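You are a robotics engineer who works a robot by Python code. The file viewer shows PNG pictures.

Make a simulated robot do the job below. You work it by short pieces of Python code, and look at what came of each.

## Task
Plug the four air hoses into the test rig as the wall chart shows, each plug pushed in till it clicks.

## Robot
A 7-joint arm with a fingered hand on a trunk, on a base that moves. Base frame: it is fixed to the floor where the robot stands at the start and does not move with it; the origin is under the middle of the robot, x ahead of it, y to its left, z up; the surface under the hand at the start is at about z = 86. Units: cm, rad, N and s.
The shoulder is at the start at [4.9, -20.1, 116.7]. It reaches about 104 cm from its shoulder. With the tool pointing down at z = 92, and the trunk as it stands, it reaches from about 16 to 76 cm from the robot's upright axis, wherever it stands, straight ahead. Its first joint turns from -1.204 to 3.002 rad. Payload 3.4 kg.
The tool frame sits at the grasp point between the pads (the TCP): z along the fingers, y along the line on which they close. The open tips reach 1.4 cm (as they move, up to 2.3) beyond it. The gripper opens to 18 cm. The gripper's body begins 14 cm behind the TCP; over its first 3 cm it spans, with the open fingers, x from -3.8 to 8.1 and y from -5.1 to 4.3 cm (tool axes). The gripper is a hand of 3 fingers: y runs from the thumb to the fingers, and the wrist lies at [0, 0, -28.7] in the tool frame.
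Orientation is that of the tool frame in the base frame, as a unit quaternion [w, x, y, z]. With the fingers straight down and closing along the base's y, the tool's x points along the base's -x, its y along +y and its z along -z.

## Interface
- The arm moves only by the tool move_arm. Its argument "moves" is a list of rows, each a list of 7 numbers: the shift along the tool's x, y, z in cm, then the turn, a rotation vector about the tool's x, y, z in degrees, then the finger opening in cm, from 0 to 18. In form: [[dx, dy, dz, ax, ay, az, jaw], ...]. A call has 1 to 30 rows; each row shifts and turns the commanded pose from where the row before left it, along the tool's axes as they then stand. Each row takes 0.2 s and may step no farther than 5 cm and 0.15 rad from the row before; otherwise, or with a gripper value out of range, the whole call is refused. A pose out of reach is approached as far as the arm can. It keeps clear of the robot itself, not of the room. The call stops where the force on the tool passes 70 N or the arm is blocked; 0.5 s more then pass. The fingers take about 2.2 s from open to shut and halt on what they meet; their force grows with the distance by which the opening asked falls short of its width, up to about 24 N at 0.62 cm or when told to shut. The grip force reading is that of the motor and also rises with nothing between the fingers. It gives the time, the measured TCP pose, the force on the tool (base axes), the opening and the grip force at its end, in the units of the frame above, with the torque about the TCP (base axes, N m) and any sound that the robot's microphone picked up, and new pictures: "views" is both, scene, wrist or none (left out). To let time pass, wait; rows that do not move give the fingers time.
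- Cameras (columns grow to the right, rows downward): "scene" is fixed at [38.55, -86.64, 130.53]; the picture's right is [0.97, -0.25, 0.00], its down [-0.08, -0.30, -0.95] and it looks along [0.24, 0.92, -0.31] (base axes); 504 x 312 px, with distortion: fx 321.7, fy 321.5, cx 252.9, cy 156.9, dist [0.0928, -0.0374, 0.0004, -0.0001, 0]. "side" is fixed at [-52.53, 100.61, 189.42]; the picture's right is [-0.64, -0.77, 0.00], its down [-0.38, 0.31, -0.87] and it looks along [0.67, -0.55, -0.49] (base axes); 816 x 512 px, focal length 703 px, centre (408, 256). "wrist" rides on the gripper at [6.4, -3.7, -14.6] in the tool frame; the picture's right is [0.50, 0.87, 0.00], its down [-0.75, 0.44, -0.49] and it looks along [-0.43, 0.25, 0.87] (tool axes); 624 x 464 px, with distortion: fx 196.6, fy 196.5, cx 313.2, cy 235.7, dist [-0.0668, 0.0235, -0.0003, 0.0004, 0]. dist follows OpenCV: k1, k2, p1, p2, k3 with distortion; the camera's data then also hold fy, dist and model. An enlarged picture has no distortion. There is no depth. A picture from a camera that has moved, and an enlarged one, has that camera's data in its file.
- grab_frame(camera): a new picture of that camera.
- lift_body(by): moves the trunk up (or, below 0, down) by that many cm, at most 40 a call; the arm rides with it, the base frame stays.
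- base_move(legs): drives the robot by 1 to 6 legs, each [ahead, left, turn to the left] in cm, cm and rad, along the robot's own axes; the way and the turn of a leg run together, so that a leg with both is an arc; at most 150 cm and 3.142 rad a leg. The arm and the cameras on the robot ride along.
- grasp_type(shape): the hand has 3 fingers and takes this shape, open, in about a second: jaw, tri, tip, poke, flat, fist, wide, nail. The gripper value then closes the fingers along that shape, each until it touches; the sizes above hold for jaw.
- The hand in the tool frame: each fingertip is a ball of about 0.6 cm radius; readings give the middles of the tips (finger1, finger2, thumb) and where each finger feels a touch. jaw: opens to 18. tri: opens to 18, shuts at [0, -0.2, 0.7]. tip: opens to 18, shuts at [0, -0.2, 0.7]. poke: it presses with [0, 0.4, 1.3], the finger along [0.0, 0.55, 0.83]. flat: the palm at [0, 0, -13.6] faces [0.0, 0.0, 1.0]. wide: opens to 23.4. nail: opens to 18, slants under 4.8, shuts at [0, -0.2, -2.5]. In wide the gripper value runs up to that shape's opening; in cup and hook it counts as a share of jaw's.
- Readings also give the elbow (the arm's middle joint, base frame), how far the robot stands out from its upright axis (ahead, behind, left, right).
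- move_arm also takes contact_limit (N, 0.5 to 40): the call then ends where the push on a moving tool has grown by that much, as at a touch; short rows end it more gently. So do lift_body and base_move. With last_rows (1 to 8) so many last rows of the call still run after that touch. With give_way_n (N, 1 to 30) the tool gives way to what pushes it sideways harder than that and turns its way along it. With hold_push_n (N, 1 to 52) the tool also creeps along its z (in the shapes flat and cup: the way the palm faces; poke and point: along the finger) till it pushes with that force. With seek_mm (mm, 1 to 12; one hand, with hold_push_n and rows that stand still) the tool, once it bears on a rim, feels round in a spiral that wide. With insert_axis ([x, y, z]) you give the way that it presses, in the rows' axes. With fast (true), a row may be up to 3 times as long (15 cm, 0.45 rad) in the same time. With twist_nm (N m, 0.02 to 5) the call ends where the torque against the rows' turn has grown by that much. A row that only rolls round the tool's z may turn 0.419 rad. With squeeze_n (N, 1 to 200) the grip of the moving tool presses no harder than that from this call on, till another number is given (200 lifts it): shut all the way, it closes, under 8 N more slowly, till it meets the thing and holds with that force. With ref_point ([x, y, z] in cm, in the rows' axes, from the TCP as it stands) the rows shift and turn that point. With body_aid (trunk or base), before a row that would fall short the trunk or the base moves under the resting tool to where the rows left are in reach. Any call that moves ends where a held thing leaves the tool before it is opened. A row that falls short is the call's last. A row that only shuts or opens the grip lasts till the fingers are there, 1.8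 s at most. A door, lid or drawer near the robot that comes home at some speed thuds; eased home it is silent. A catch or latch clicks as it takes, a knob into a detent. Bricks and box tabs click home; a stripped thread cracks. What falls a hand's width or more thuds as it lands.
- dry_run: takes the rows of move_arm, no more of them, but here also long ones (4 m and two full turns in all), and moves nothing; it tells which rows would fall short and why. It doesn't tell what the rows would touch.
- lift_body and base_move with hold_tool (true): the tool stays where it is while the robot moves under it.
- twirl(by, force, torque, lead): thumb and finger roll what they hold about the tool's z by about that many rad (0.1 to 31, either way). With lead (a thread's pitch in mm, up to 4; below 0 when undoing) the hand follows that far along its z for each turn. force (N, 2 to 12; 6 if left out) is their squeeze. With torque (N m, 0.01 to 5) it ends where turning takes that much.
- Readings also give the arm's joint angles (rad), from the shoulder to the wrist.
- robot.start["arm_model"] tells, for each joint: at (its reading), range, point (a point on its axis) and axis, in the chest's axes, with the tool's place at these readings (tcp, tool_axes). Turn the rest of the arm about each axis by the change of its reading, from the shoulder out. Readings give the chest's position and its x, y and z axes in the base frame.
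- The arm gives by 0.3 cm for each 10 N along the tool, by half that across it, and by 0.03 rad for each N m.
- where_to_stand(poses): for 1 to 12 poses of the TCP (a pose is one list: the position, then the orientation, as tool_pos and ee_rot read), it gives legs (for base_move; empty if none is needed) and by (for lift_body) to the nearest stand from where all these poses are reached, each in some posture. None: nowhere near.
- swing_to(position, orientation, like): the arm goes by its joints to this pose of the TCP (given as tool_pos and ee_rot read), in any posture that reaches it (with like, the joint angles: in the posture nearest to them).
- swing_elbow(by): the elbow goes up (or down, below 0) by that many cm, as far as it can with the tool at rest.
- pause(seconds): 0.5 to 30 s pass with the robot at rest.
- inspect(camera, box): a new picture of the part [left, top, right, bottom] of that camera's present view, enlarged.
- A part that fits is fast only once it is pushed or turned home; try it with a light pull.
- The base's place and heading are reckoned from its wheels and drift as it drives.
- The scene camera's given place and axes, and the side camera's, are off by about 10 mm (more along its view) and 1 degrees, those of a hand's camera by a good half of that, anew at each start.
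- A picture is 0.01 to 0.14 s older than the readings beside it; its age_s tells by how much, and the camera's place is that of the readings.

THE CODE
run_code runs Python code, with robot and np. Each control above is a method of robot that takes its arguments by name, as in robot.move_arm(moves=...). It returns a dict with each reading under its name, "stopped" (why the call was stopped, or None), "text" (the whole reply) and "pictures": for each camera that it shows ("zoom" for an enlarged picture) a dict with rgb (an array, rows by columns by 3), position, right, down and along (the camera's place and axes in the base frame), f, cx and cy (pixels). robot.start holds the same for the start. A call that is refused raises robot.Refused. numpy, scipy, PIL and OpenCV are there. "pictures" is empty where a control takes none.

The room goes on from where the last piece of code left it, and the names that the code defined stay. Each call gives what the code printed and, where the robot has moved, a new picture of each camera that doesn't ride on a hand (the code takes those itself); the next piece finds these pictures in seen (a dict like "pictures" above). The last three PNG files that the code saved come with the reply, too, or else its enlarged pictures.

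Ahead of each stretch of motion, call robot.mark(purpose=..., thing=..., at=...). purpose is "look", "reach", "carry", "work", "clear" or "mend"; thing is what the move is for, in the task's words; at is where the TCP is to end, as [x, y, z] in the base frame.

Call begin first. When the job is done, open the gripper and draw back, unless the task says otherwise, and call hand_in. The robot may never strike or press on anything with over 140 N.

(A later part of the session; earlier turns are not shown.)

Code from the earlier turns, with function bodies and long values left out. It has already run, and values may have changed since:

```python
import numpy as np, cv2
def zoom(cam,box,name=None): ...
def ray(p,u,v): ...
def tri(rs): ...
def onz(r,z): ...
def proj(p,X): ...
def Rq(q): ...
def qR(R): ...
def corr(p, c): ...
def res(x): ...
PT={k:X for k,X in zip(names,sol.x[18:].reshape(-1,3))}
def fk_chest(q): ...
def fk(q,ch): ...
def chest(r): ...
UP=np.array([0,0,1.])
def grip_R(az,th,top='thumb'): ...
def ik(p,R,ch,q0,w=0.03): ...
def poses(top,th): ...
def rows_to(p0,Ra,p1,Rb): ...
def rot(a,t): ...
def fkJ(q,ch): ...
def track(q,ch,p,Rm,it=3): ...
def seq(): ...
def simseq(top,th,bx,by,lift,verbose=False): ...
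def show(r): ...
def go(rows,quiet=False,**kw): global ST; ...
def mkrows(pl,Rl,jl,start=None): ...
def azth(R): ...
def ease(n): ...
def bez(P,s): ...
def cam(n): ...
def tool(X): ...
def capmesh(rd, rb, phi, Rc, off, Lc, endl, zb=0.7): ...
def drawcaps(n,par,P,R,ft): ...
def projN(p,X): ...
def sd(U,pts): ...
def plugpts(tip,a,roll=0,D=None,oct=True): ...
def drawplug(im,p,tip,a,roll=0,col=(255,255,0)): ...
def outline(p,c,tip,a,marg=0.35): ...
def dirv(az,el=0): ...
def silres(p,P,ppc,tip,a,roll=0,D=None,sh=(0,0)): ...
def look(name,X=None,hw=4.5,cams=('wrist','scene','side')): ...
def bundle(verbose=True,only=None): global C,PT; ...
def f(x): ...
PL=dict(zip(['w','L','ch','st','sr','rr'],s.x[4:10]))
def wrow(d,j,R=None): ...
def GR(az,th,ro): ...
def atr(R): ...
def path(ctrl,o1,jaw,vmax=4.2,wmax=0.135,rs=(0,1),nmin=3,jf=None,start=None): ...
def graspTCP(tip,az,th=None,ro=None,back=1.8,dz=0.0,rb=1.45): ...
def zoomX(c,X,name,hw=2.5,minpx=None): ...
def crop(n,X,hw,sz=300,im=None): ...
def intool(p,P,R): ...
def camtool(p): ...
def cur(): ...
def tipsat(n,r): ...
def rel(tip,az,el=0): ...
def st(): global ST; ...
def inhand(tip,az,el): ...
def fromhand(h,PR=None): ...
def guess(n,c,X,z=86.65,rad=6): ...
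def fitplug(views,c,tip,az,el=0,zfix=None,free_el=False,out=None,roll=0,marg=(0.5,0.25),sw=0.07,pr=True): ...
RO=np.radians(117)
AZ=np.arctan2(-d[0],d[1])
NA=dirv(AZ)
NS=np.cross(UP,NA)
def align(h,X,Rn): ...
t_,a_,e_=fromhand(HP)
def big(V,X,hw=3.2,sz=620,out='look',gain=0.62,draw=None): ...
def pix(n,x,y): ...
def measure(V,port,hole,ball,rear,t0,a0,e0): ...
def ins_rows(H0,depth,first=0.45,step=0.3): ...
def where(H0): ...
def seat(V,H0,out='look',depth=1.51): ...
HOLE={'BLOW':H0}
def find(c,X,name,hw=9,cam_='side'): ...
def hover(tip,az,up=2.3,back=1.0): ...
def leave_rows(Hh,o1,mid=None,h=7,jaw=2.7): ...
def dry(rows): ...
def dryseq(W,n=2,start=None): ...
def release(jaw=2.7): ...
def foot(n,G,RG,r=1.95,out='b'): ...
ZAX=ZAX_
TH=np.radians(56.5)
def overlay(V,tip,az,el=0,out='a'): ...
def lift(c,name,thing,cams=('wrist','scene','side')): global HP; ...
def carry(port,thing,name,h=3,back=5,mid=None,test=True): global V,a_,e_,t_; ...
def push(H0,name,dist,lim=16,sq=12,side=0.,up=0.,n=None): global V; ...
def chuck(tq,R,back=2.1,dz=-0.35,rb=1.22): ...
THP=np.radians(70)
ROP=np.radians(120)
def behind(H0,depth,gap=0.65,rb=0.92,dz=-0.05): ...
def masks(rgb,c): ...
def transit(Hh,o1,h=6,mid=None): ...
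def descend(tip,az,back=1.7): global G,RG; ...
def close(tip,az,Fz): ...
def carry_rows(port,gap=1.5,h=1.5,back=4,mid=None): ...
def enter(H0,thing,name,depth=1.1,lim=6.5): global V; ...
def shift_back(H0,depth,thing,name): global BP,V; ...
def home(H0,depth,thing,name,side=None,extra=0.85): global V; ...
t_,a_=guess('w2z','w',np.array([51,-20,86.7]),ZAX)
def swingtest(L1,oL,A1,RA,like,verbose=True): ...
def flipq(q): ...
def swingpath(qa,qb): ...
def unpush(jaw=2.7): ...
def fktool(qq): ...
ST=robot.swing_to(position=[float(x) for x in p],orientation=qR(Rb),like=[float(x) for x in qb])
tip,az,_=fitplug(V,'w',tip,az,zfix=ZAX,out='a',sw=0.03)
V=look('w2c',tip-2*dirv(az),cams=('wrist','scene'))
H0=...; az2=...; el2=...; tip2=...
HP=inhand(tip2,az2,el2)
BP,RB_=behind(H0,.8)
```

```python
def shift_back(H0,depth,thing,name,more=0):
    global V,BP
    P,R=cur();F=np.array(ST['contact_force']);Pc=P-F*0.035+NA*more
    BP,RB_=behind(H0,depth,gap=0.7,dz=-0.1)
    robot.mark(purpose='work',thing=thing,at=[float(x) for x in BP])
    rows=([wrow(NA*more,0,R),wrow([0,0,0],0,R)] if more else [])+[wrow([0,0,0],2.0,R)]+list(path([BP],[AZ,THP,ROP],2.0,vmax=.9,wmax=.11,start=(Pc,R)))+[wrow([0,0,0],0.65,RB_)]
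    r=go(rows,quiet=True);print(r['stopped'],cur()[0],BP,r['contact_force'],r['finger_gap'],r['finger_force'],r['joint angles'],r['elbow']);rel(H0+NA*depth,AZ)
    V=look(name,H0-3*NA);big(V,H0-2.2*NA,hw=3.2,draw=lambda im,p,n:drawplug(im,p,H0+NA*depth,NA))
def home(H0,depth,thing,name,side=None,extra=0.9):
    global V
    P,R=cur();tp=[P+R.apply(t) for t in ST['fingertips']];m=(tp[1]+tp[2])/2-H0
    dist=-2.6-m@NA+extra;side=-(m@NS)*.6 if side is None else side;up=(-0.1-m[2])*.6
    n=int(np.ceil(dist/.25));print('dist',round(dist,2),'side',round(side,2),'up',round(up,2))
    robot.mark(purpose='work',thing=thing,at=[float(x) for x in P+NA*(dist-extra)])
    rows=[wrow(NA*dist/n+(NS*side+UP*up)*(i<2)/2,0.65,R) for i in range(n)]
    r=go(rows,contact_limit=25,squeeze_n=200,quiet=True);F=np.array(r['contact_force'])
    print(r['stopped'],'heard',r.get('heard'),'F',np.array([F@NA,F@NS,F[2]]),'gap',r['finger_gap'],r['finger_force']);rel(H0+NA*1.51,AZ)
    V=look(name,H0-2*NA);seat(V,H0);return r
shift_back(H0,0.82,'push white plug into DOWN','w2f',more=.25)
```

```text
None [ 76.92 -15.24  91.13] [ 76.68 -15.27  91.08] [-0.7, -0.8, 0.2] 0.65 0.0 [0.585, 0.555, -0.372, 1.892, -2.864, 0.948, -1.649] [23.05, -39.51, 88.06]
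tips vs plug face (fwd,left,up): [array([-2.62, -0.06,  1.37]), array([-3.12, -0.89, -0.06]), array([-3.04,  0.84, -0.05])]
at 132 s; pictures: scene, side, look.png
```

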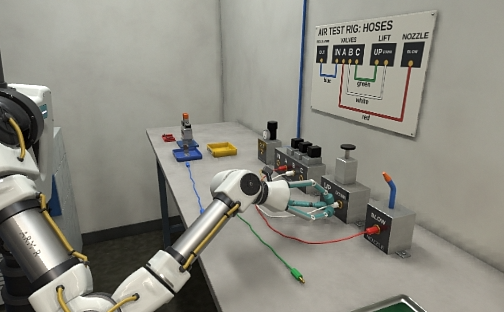

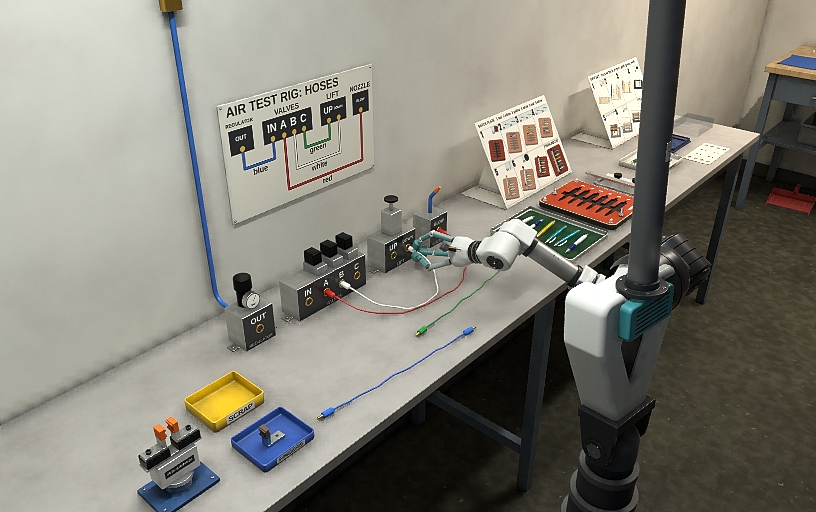

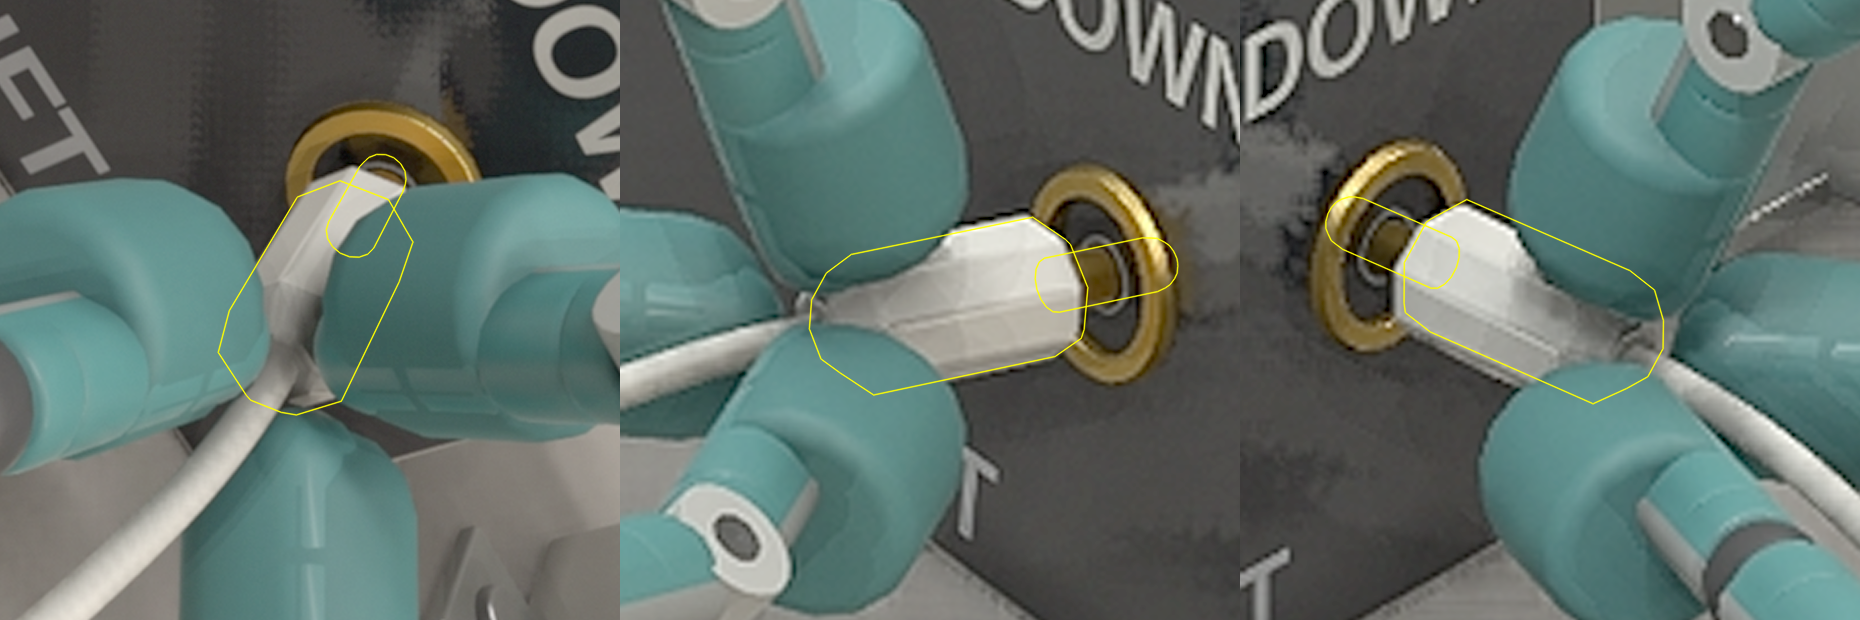

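```python
P,R=cur();print(robot.dry_run(moves=[list(map(float,wrow(NA*2.3,.65,R)))])['text'].split('\n')[0])
r=home(H0,0.8,'push white plug into DOWN','w2g',extra=1.0);HOLE['DOWN']=H0;print(r['joint angles'],r['elbow'])
```

```text
every row is in reach
dist 2.17 side 0.02 up -0.02
None heard snap F [-17.94  -0.54   1.5 ] gap 0.99 5.2
tips vs plug face (fwd,left,up): [array([-2.03,  0.06,  1.15]), array([-2.47, -0.95, -0.04]), array([-2.45,  0.95, -0.04])]
touch: [array([-2.07,  0.08,  0.69]), array([-2.19, -0.64, -0.06]), array([-2.26,  0.78, -0.01])]
[0.59, 0.48, -0.321, 1.831, -2.857, 0.944, -1.745] [24.02, -36.92, 87.29]
at 134 s; pictures: scene, side, look.png
```

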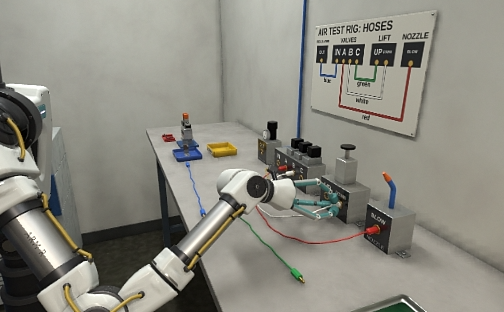

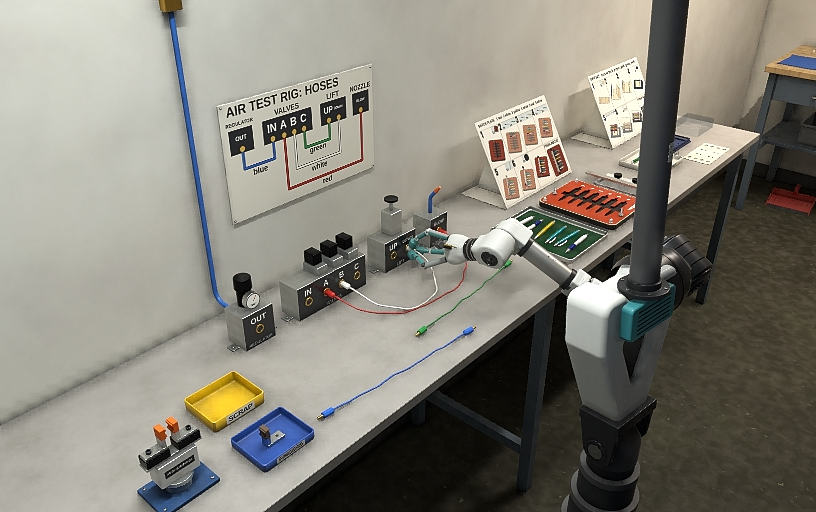

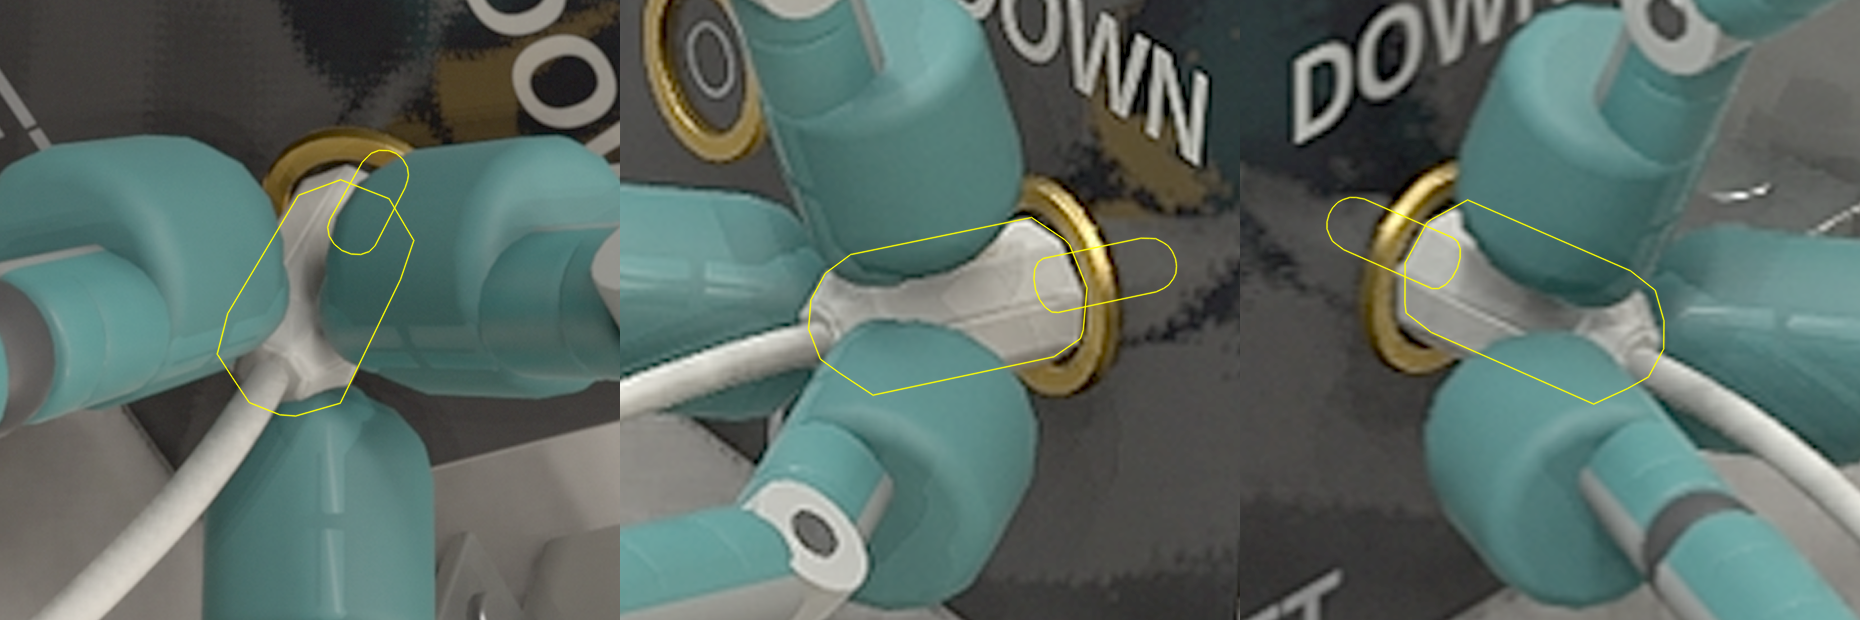

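```python
P,R=cur();L1=P-NA*7+UP*8
rows,s0=unpush();rows+=list(path([s0[0]-NA*3+UP*2.5,L1],[AZ,TH,RO],2.7,start=s0,rs=(.1,1),vmax=3.5));dry(rows)
robot.mark(purpose='clear',thing='white plug in DOWN',at=[float(x) for x in L1])
r=go(rows,quiet=True);print(r['stopped'],r['tool_pos'],r['joint angles'],r['elbow'],r['contact_force'])
V=look('sD2',HOLE['DOWN']-2*NA,cams=('scene','side'));seat(V,HOLE['DOWN'],out='b')
a=PT['g2tip']-PT['g2b'];t_,a_=PT['g2tip'].copy(),np.arctan2(a[1],a[0])
V=look('g2a',t_-2*dirv(a_),cams=('scene','side'));tip,az,_=fitplug(V,'g',t_,a_,zfix=ZAX,out='a')
Hh,G,RG=hover(tip,az,up=2.0,back=.3)
q=np.array(ST['joint angles']);ch=chest(ST)
for up in (6,9):
    qb,e,el=ik(Hh+UP*up,RG,ch,np.array([2.0,.45,-2.2,1.6,-1.95,1.7,.3]),w=.15);print(qb,round(e,2),el,swingpath(q,qb))
print(np.array([np.r_[fk(q+(qb-q)*s,ch)[0],fk(q+(qb-q)*s,ch)[2][3]] for s in np.linspace(0,1,7)]))
```

```text
every row is in reach
fingertips at the last pose, as now bent (base frame): [[72.3, -15.9, 99.3], [71.7, -16.9, 98.2], [71.6, -15.0, 98.3]]
None [71.3, -15.86, 99.03] [0.763, 0.52, -0.265, 2.033, -2.665, 1.504, -1.686] [28.18, -38.24, 91.72] [-0.6, -0.6, -0.3]
tip [ 61.32 -37.32  86.68] az,el,roll [-77.58  -0.2   -5.49] shifts [-0.01 -0.03 -0.   -0.02  1.  ] n [219, 131] cost 14.6
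[ 2.13  0.46 -2.28  1.6  -1.86  1.79  0.3 ] 0.0 [ 37.73 -34.83 130.3 ] {'low': np.float64(86.2), 'dev': np.float64(19.3), 'xmax': np.float64(70.9), 'len': 58}
[ 2.19  0.46 -2.29  1.61 -1.83  1.8   0.26] 0.0 [ 36.81 -34.97 132.18] {'low': np.float64(88.2), 'dev': np.float64(18.5), 'xmax': np.float64(70.9), 'len': 58}
[[ 70.94 -15.4   99.32  28.14 -38.45  91.71]
 [ 68.38  -4.27  97.83  33.54 -37.26  97.11]
 [ 64.95   0.41  94.44  37.45 -36.23 103.49]
 [ 62.71  -1.6   90.87  39.77 -35.46 110.49]
 [ 62.1   -9.27  89.49  40.45 -34.98 117.81]
 [ 62.   -20.65  92.01  39.46 -34.83 125.14]
 [ 60.43 -33.43  98.69  36.81 -34.97 132.18]]
at 136 s; pictures: scene, side, b.png, look.png, a.png
```

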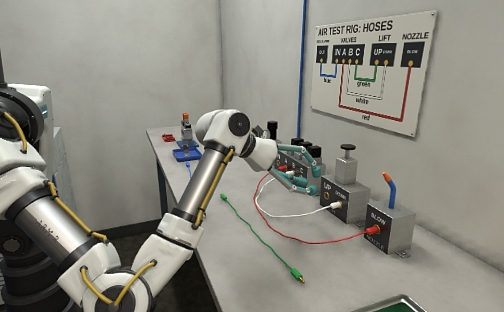

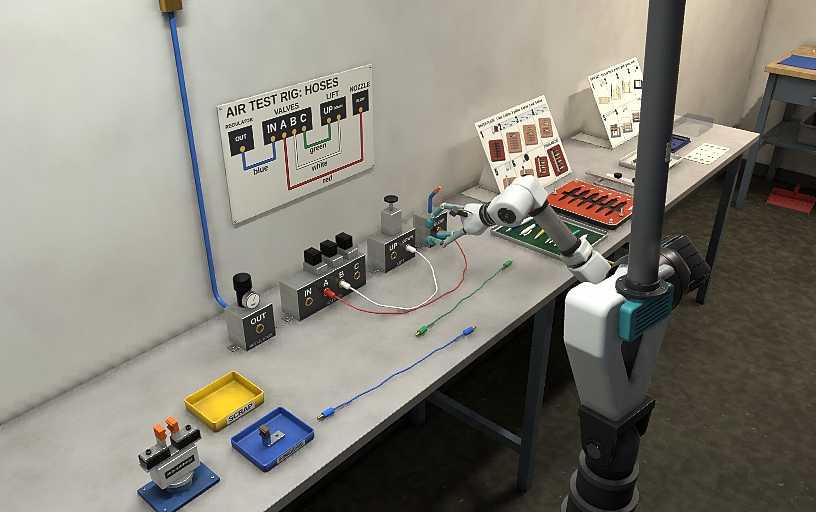

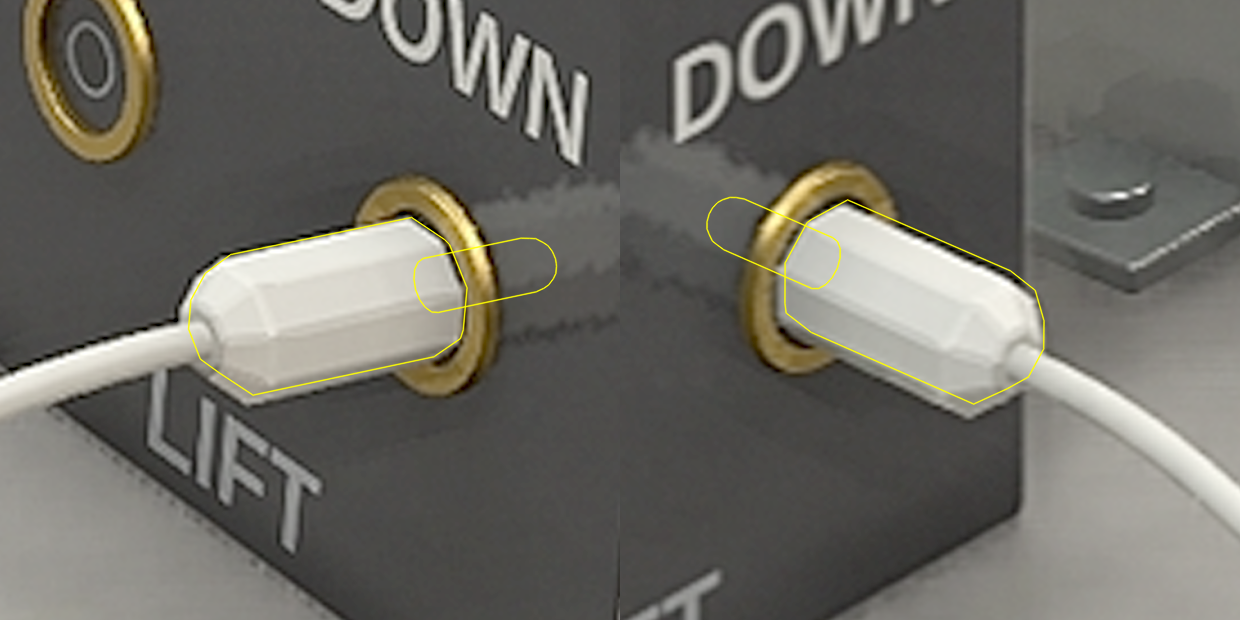

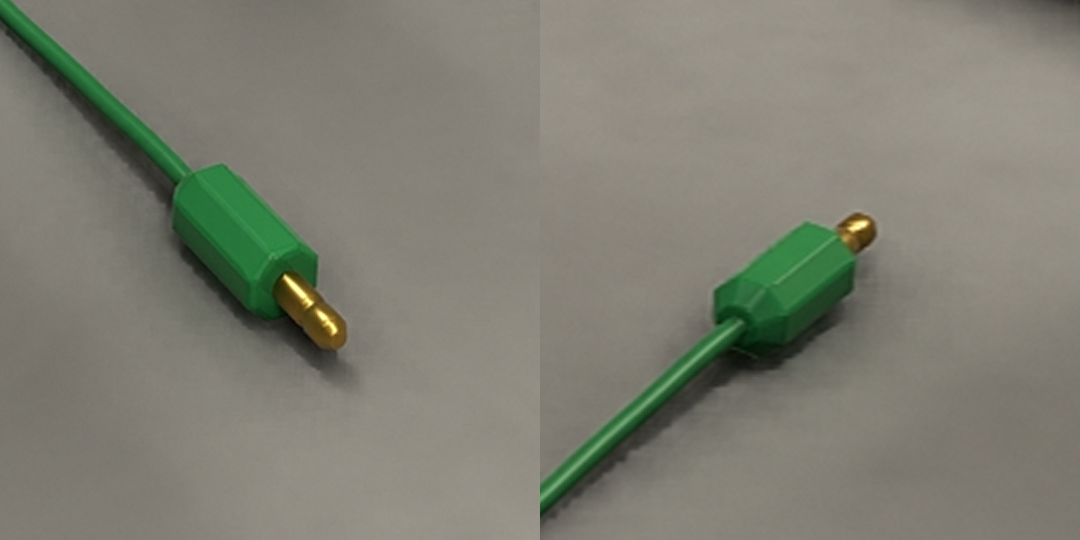

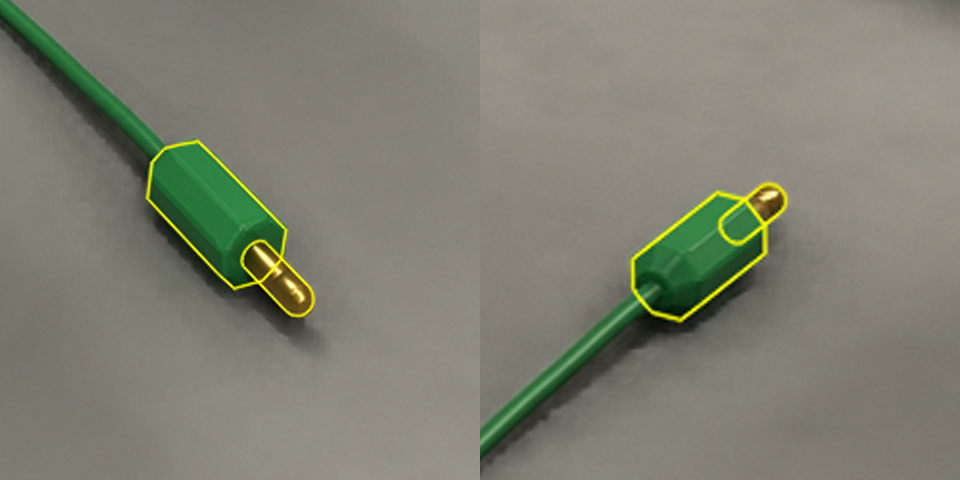

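```python
robot.mark(purpose='reach',thing='green hose plug (right end)',at=[float(x) for x in G])
ST=robot.swing_elbow(by=32);print(ST['stopped'],ST['tool_pos'],ST['joint angles'],ST['elbow'])
P,R=cur();rows=path([P+[-3,-6,0],Hh+UP*6-dirv(az)*2,Hh],[az,TH,RO],2.7,rs=(0,.93),wmax=.14);print(len(rows))
txt=robot.dry_run(moves=[list(map(float,w)) for w in rows])['text'];print(txt.split('\n')[0])
if txt.startswith('every') and ST['elbow'][2]>110:
    r=go(rows,quiet=True);print(r['stopped'],cur()[0],Hh,r['joint angles'],r['elbow'],r['contact_force'])
    V=look('g2b',tip-2*dirv(az),cams=('wrist','scene'));tip,az,_=fitplug(V,'g',tip,az,zfix=ZAX,out='a',sw=0.03);rel(tip,az)
```

```text
None [71.37, -15.71, 99.02] [1.958, 0.913, -1.847, 1.974, -2.356, 0.958, -0.787] [29.93, -48.83, 123.52]
16
every row is in reach
None [ 60.29 -33.45  89.82] [ 60.43 -33.43  89.69] [1.901, 0.517, -2.107, 1.595, -2.049, 1.88, 0.326] [39.03, -36.9, 123.15] [0.7, 0.2, -0.7]
tip [ 61.34 -37.23  86.68] az,el,roll [-77.6   0.1  -1.7] shifts [ 0.   -0.   -0.01  0.02  1.01] n [170, 218] cost 33.5
tips vs plug face (fwd,left,up): [array([-0.77, -0.32,  4.4 ]), array([-2.41, -1.89,  1.86]), array([-2.24,  1.57,  2.02])]
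at 143 s; pictures: scene, side, look.png, a.png
```

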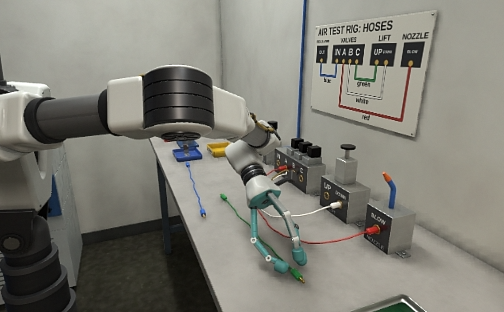

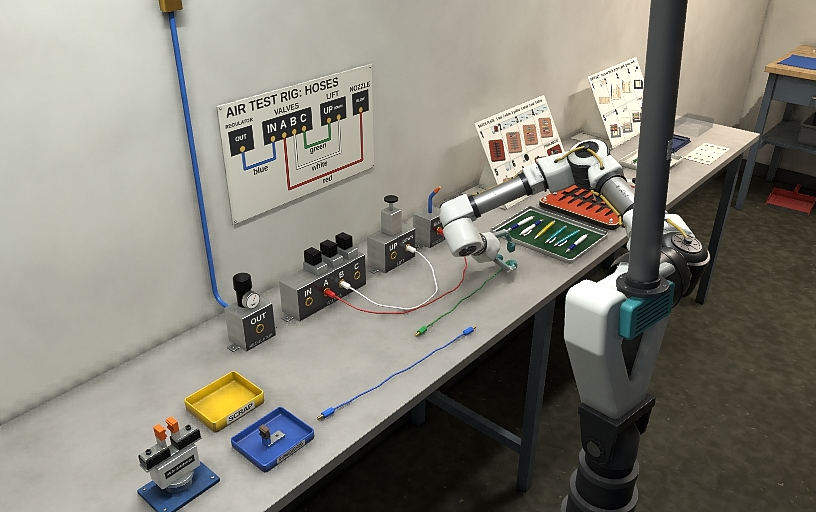

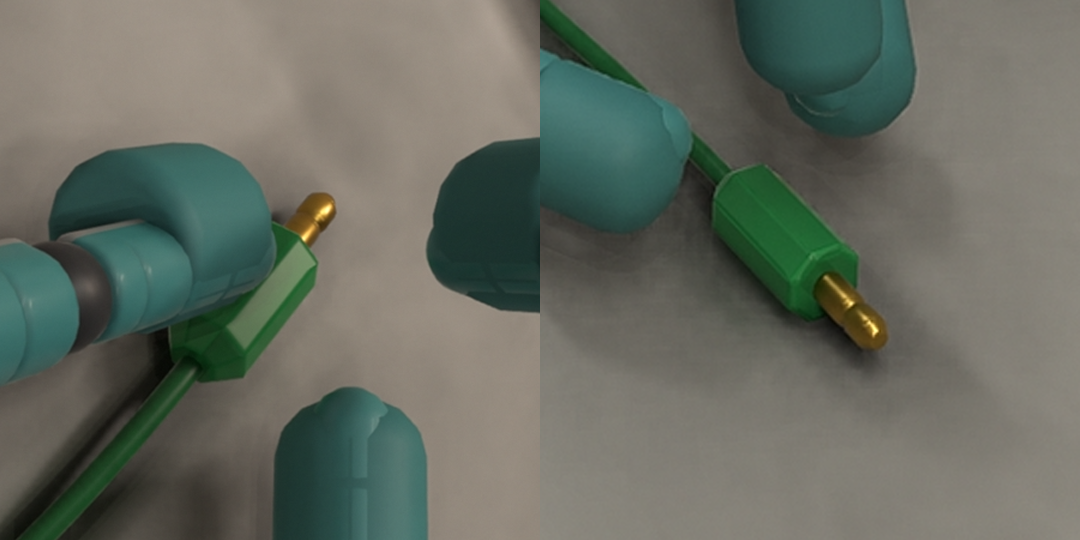

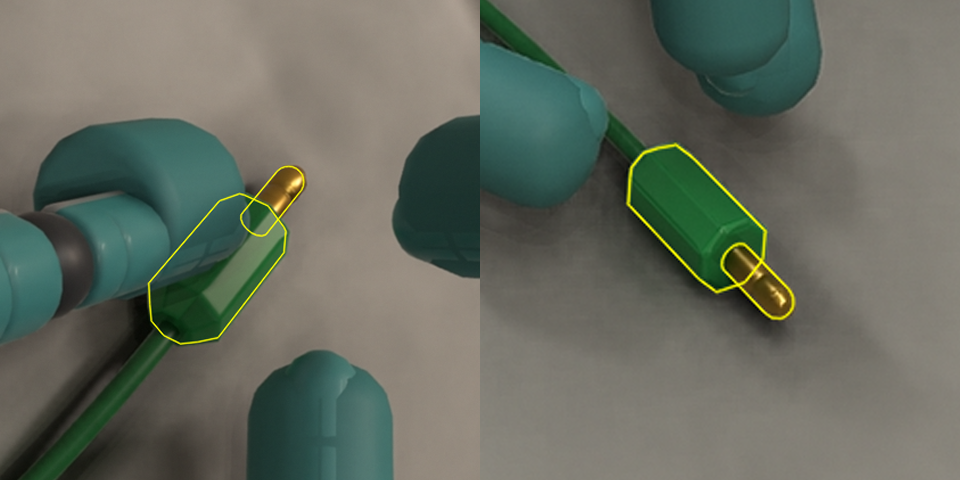

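```python
Fz=descend(tip,az);close(tip,az,Fz)
V=look('g2c',tip-2*dirv(az),cams=('wrist','scene'));tip2,az2,el2=fitplug(V,'g',tip,az,free_el=True,sw=0.03);rel(tip2,az2,el2);overlay(V,tip2,az2,el2,'look')
q=np.array(ST['joint angles']);ch=chest(ST)
for t in (58,62,64,66):
    for da in (0,):
        print(t,ik(PT['UP']-NA*3.5+UP*.7,GR(AZ+np.radians(da),np.radians(t),ROP),ch,np.array([1.95,.65,-2.1,1.8,-2.55,.8,-.45]),w=.3))
```

```text
down None [ 60.69 -33.92  87.51] [ 60.57 -33.88  87.69] F [0.0, 1.9, 4.1] 1.9 1.6
tips vs plug face (fwd,left,up): [array([-1.04,  0.08,  1.14]), array([-1.67, -1.09,  0.08]), array([-1.67,  1.19,  0.01])]
touch: [array([-0.98,  0.01,  0.68]), array([-1.77, -0.91, -0.13]), array([-1.5 ,  0.89, -0.31])]
shut None F [0.6, 0.2, 4.3] gap 1.67 6.3 [[0.64, 0.32, 0.52], [-0.99, 0.8, 0.58], [-0.05, -1.22, 0.62]]
tips vs plug face (fwd,left,up): [array([-1.02,  0.09,  1.14]), array([-1.66, -1.07,  0.08]), array([-1.66,  1.16, -0.01])]
touch: [array([-0.93,  0.05,  0.71]), array([-1.69, -0.62,  0.03]), array([-1.58,  0.81, -0.12])]
tip [ 61.48 -37.42  86.78] az,el,roll [-75.98  -1.01   8.76] shifts [-0.   -0.01 -0.11  0.04  0.98] n [201, 125] cost 40.9
tips vs plug face (fwd,left,up): [array([-1.25,  0.08,  0.99]), array([-1.9 , -1.06, -0.08]), array([-1.84,  1.16, -0.17])]
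touch: [array([-1.16,  0.04,  0.57]), array([-1.92, -0.61, -0.13]), array([-1.77,  0.81, -0.28])]
58 (array([ 1.96,  0.59, -2.1 ,  1.76, -2.55,  0.83, -0.48]), np.float64(0.0005343279456807139), array([ 37.53, -39.13, 125.11]))
62 (array([ 1.91,  0.61, -2.07,  1.81, -2.69,  0.89, -0.4 ]), np.float64(0.0032516636944089957), array([ 37.51, -39.72, 123.64]))
64 (array([ 1.89,  0.62, -2.06,  1.83, -2.76,  0.91, -0.36]), np.float64(0.00481423468636793), array([ 37.51, -39.98, 122.87]))
66 (array([ 1.87,  0.62, -2.05,  1.84, -2.83,  0.94, -0.33]), np.float64(0.006249838566538395), array([ 37.51, -40.19, 122.1 ]))
at 145 s; pictures: scene, side, look.png
```

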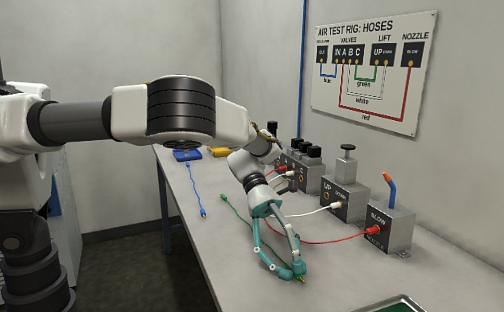

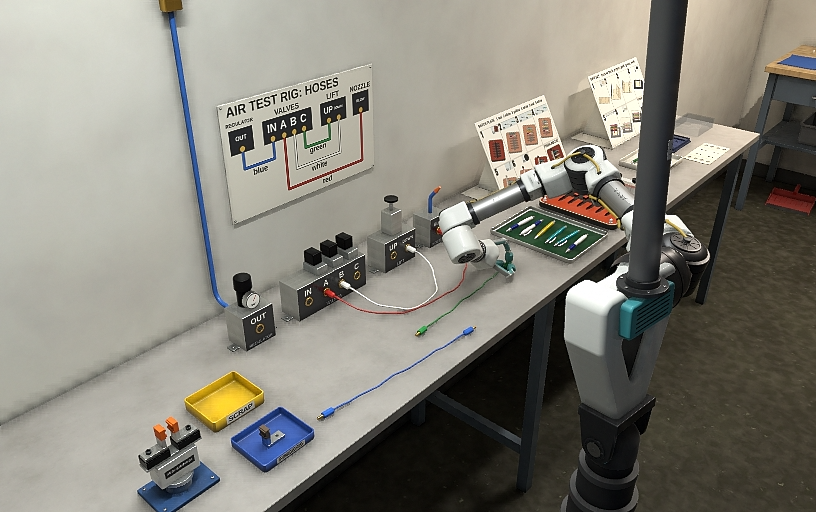

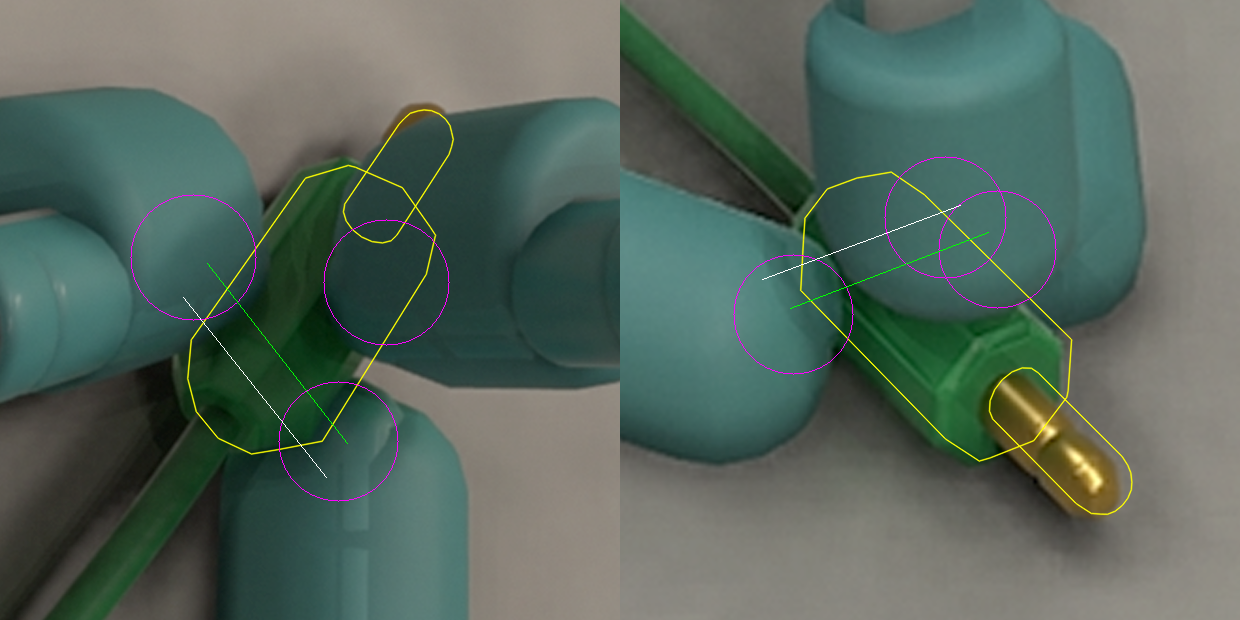

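```python
HP=inhand((tip+tip2)/2-UP*.25,(az+az2)/2,-0.04);print(HP)
carry('UP','green hose plug to UP','g2d',h=7,back=7)
```

```text
(array([0.92, 0.52, 3.46]), array([0.47, 0.22, 0.86]))
21 [75.37 -9.29 91.34] [  6.96  58.78 116.98] every row is in reach
None [75.39 -9.   91.33] [-0.9, -0.3, 0.2] gap 1.65 2.4 [[0.78, 0.48, 0.65], [-1.01, 0.72, 0.64], [0.0, -1.45, 0.7]] [2.021, 0.552, -2.171, 1.829, -2.573, 0.88, -0.3] [37.46, -38.12, 127.17]
at 150 s; pictures: scene, side, look.png
```

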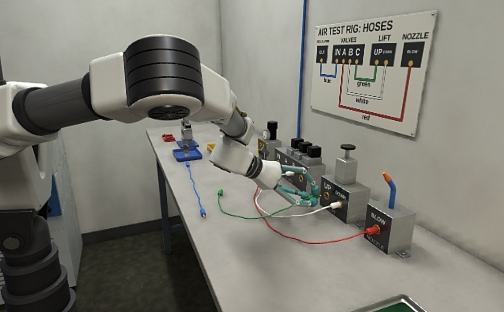

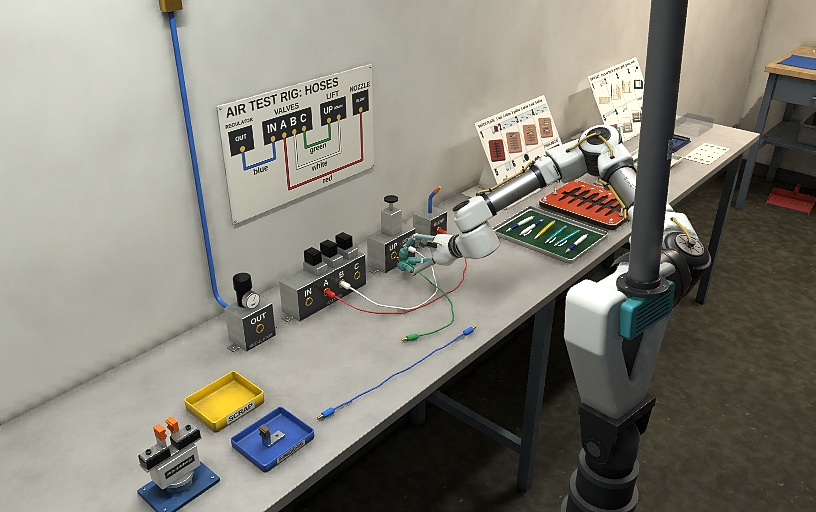

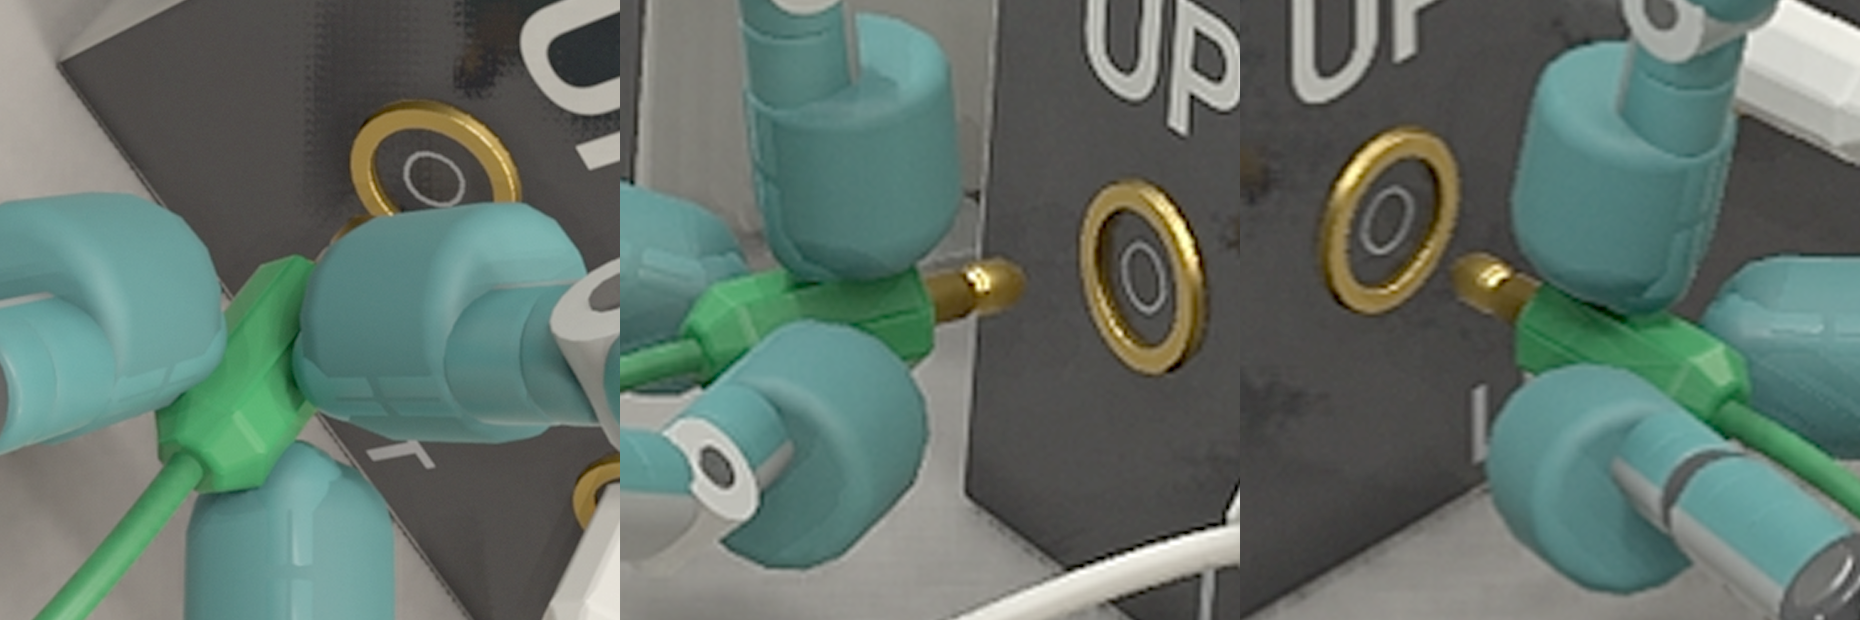

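```python
H0,tip2,az2,el2=measure(V,'UP',[(434,178),(1144,277),(1388,219)],[None,(999,284),(1477,277)],[(187,467),(692,354),(1729,415)],t_,a_,e_)
HP=inhand(tip2,az2,el2);print(HP);rel(tip2,az2,el2)
```

```text
hole [80.43 -8.65 90.54] vs [80.34 -8.7  90.45] view shifts [array([ 0.15, -0.08]), array([-0.06,  0.08]), array([0.02, 0.08])] cost 4.5
tip - hole (fwd,left,up) [-1.51  0.37  0.09] yaw,pitch [-1.26  3.87]
(array([1.13, 0.5 , 3.38]), array([0.51, 0.27, 0.82]))
tips vs plug face (fwd,left,up): [array([-0.9 , -0.17,  1.31]), array([-1.76, -1.2 ,  0.1 ]), array([-1.77,  1.19,  0.01])]
touch: [None, array([-1.77, -0.74,  0.1 ]), array([-1.71,  0.52,  0.07])]
at 150 s; pictures: a.png
```

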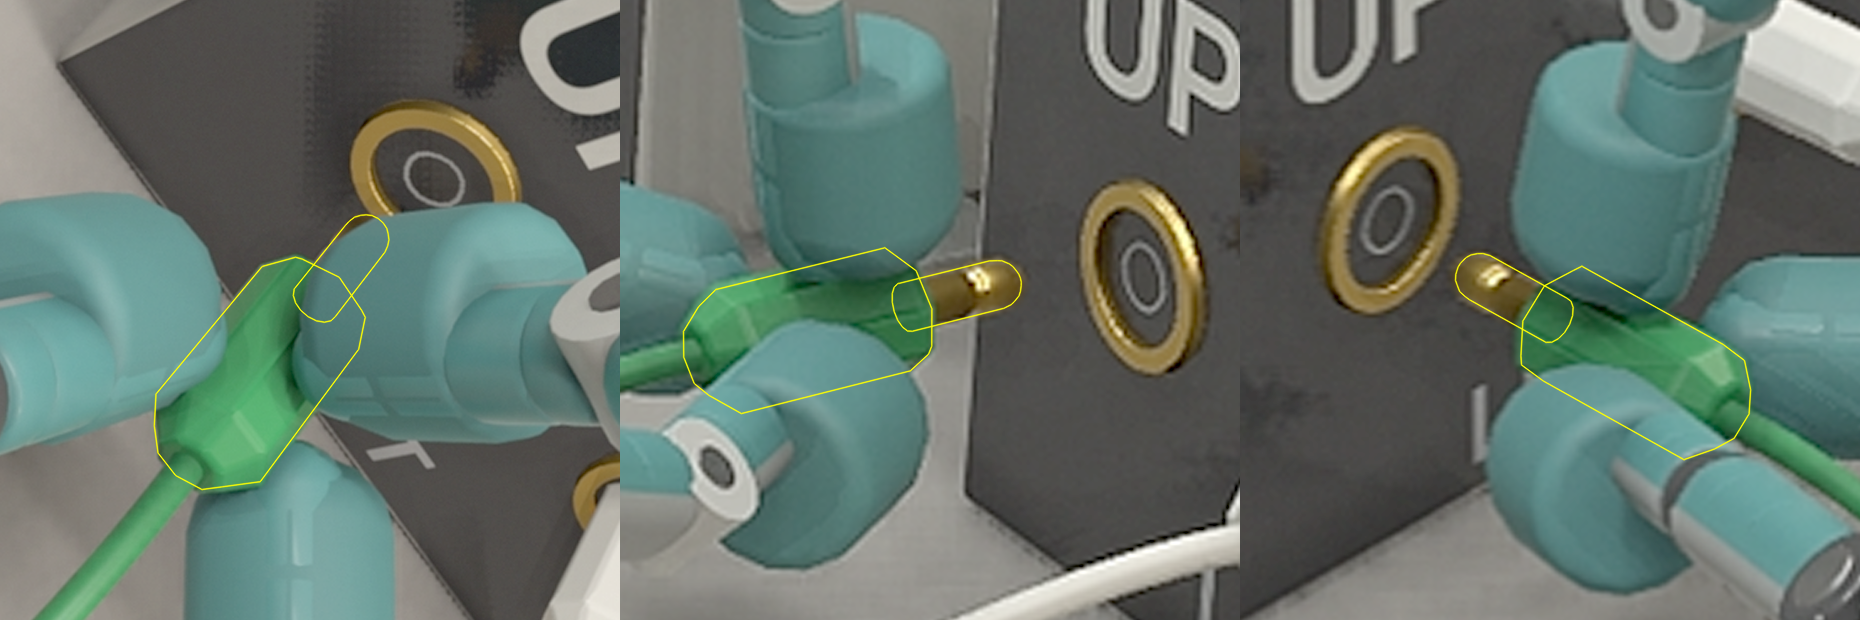

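```python
import inspect as I
enter(H0,'push green plug into UP','g2e')
```

```text
None None gap 1.67 2.8 [[0.78, 0.48, 0.65], [-0.99, 0.61, 0.59], [0.02, -1.29, 0.62]]
stem tip by the hand (fwd,left,up) [ 1.   -0.25 -0.07] force [-0.71 -0.    0.1 ]
at 152 s; pictures: scene, side, look.png
```

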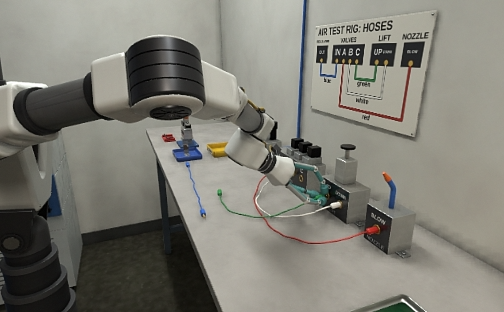

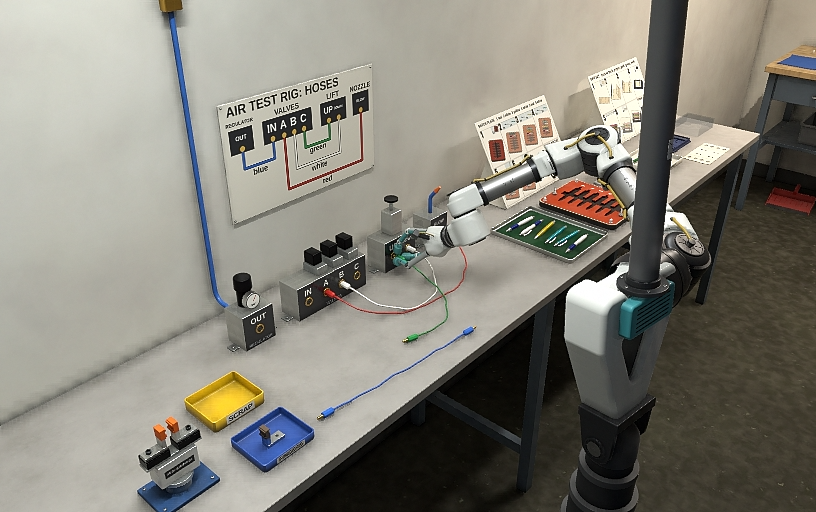

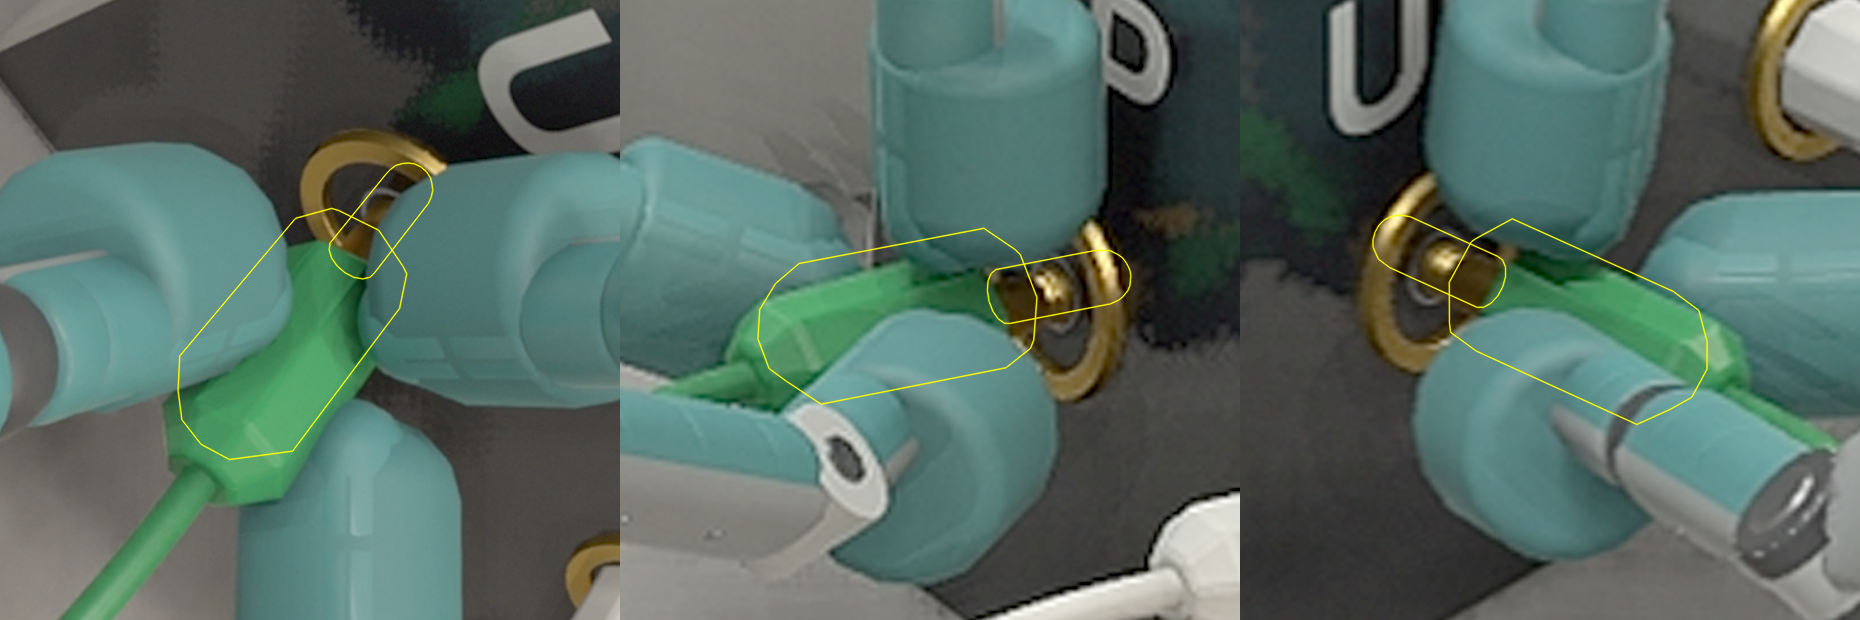

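```python
V=look('g2f',H0-0.5*NA,hw=2)
big(V,H0-0.4*NA,hw=1.6,out='a')
big(V,H0-1.8*NA,hw=3.2,out='b',draw=lambda im,p,n:drawplug(im,p,H0+NA*.35,NA))
print(PL,ST['contact_force'],ST['finger_force'],ST.get('touch'));rel(H0+NA*.35,AZ)
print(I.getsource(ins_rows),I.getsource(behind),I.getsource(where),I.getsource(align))
```

```text
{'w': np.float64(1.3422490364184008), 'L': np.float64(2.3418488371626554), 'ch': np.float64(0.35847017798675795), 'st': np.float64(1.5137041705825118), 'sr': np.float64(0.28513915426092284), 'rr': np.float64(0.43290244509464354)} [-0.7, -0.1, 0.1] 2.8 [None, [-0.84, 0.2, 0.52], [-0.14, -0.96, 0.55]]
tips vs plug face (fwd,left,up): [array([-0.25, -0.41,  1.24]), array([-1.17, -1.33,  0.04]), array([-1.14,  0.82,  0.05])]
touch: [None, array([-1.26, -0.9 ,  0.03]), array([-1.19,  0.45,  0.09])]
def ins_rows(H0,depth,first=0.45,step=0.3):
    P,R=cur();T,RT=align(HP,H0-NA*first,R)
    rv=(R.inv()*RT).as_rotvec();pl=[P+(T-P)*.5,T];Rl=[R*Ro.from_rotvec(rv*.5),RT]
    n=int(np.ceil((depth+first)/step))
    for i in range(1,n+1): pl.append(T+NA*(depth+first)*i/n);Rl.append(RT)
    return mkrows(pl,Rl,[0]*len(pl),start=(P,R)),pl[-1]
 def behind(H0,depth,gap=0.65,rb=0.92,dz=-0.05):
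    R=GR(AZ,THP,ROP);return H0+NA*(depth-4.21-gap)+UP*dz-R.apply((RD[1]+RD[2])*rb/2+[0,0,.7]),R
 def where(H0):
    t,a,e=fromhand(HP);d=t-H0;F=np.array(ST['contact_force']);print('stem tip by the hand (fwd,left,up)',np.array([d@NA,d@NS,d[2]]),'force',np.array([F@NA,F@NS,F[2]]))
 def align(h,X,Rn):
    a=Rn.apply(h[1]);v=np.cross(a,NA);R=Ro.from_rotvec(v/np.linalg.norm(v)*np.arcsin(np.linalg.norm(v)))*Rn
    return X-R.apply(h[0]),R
at 152 s; pictures: look.png, a.png, b.png
```

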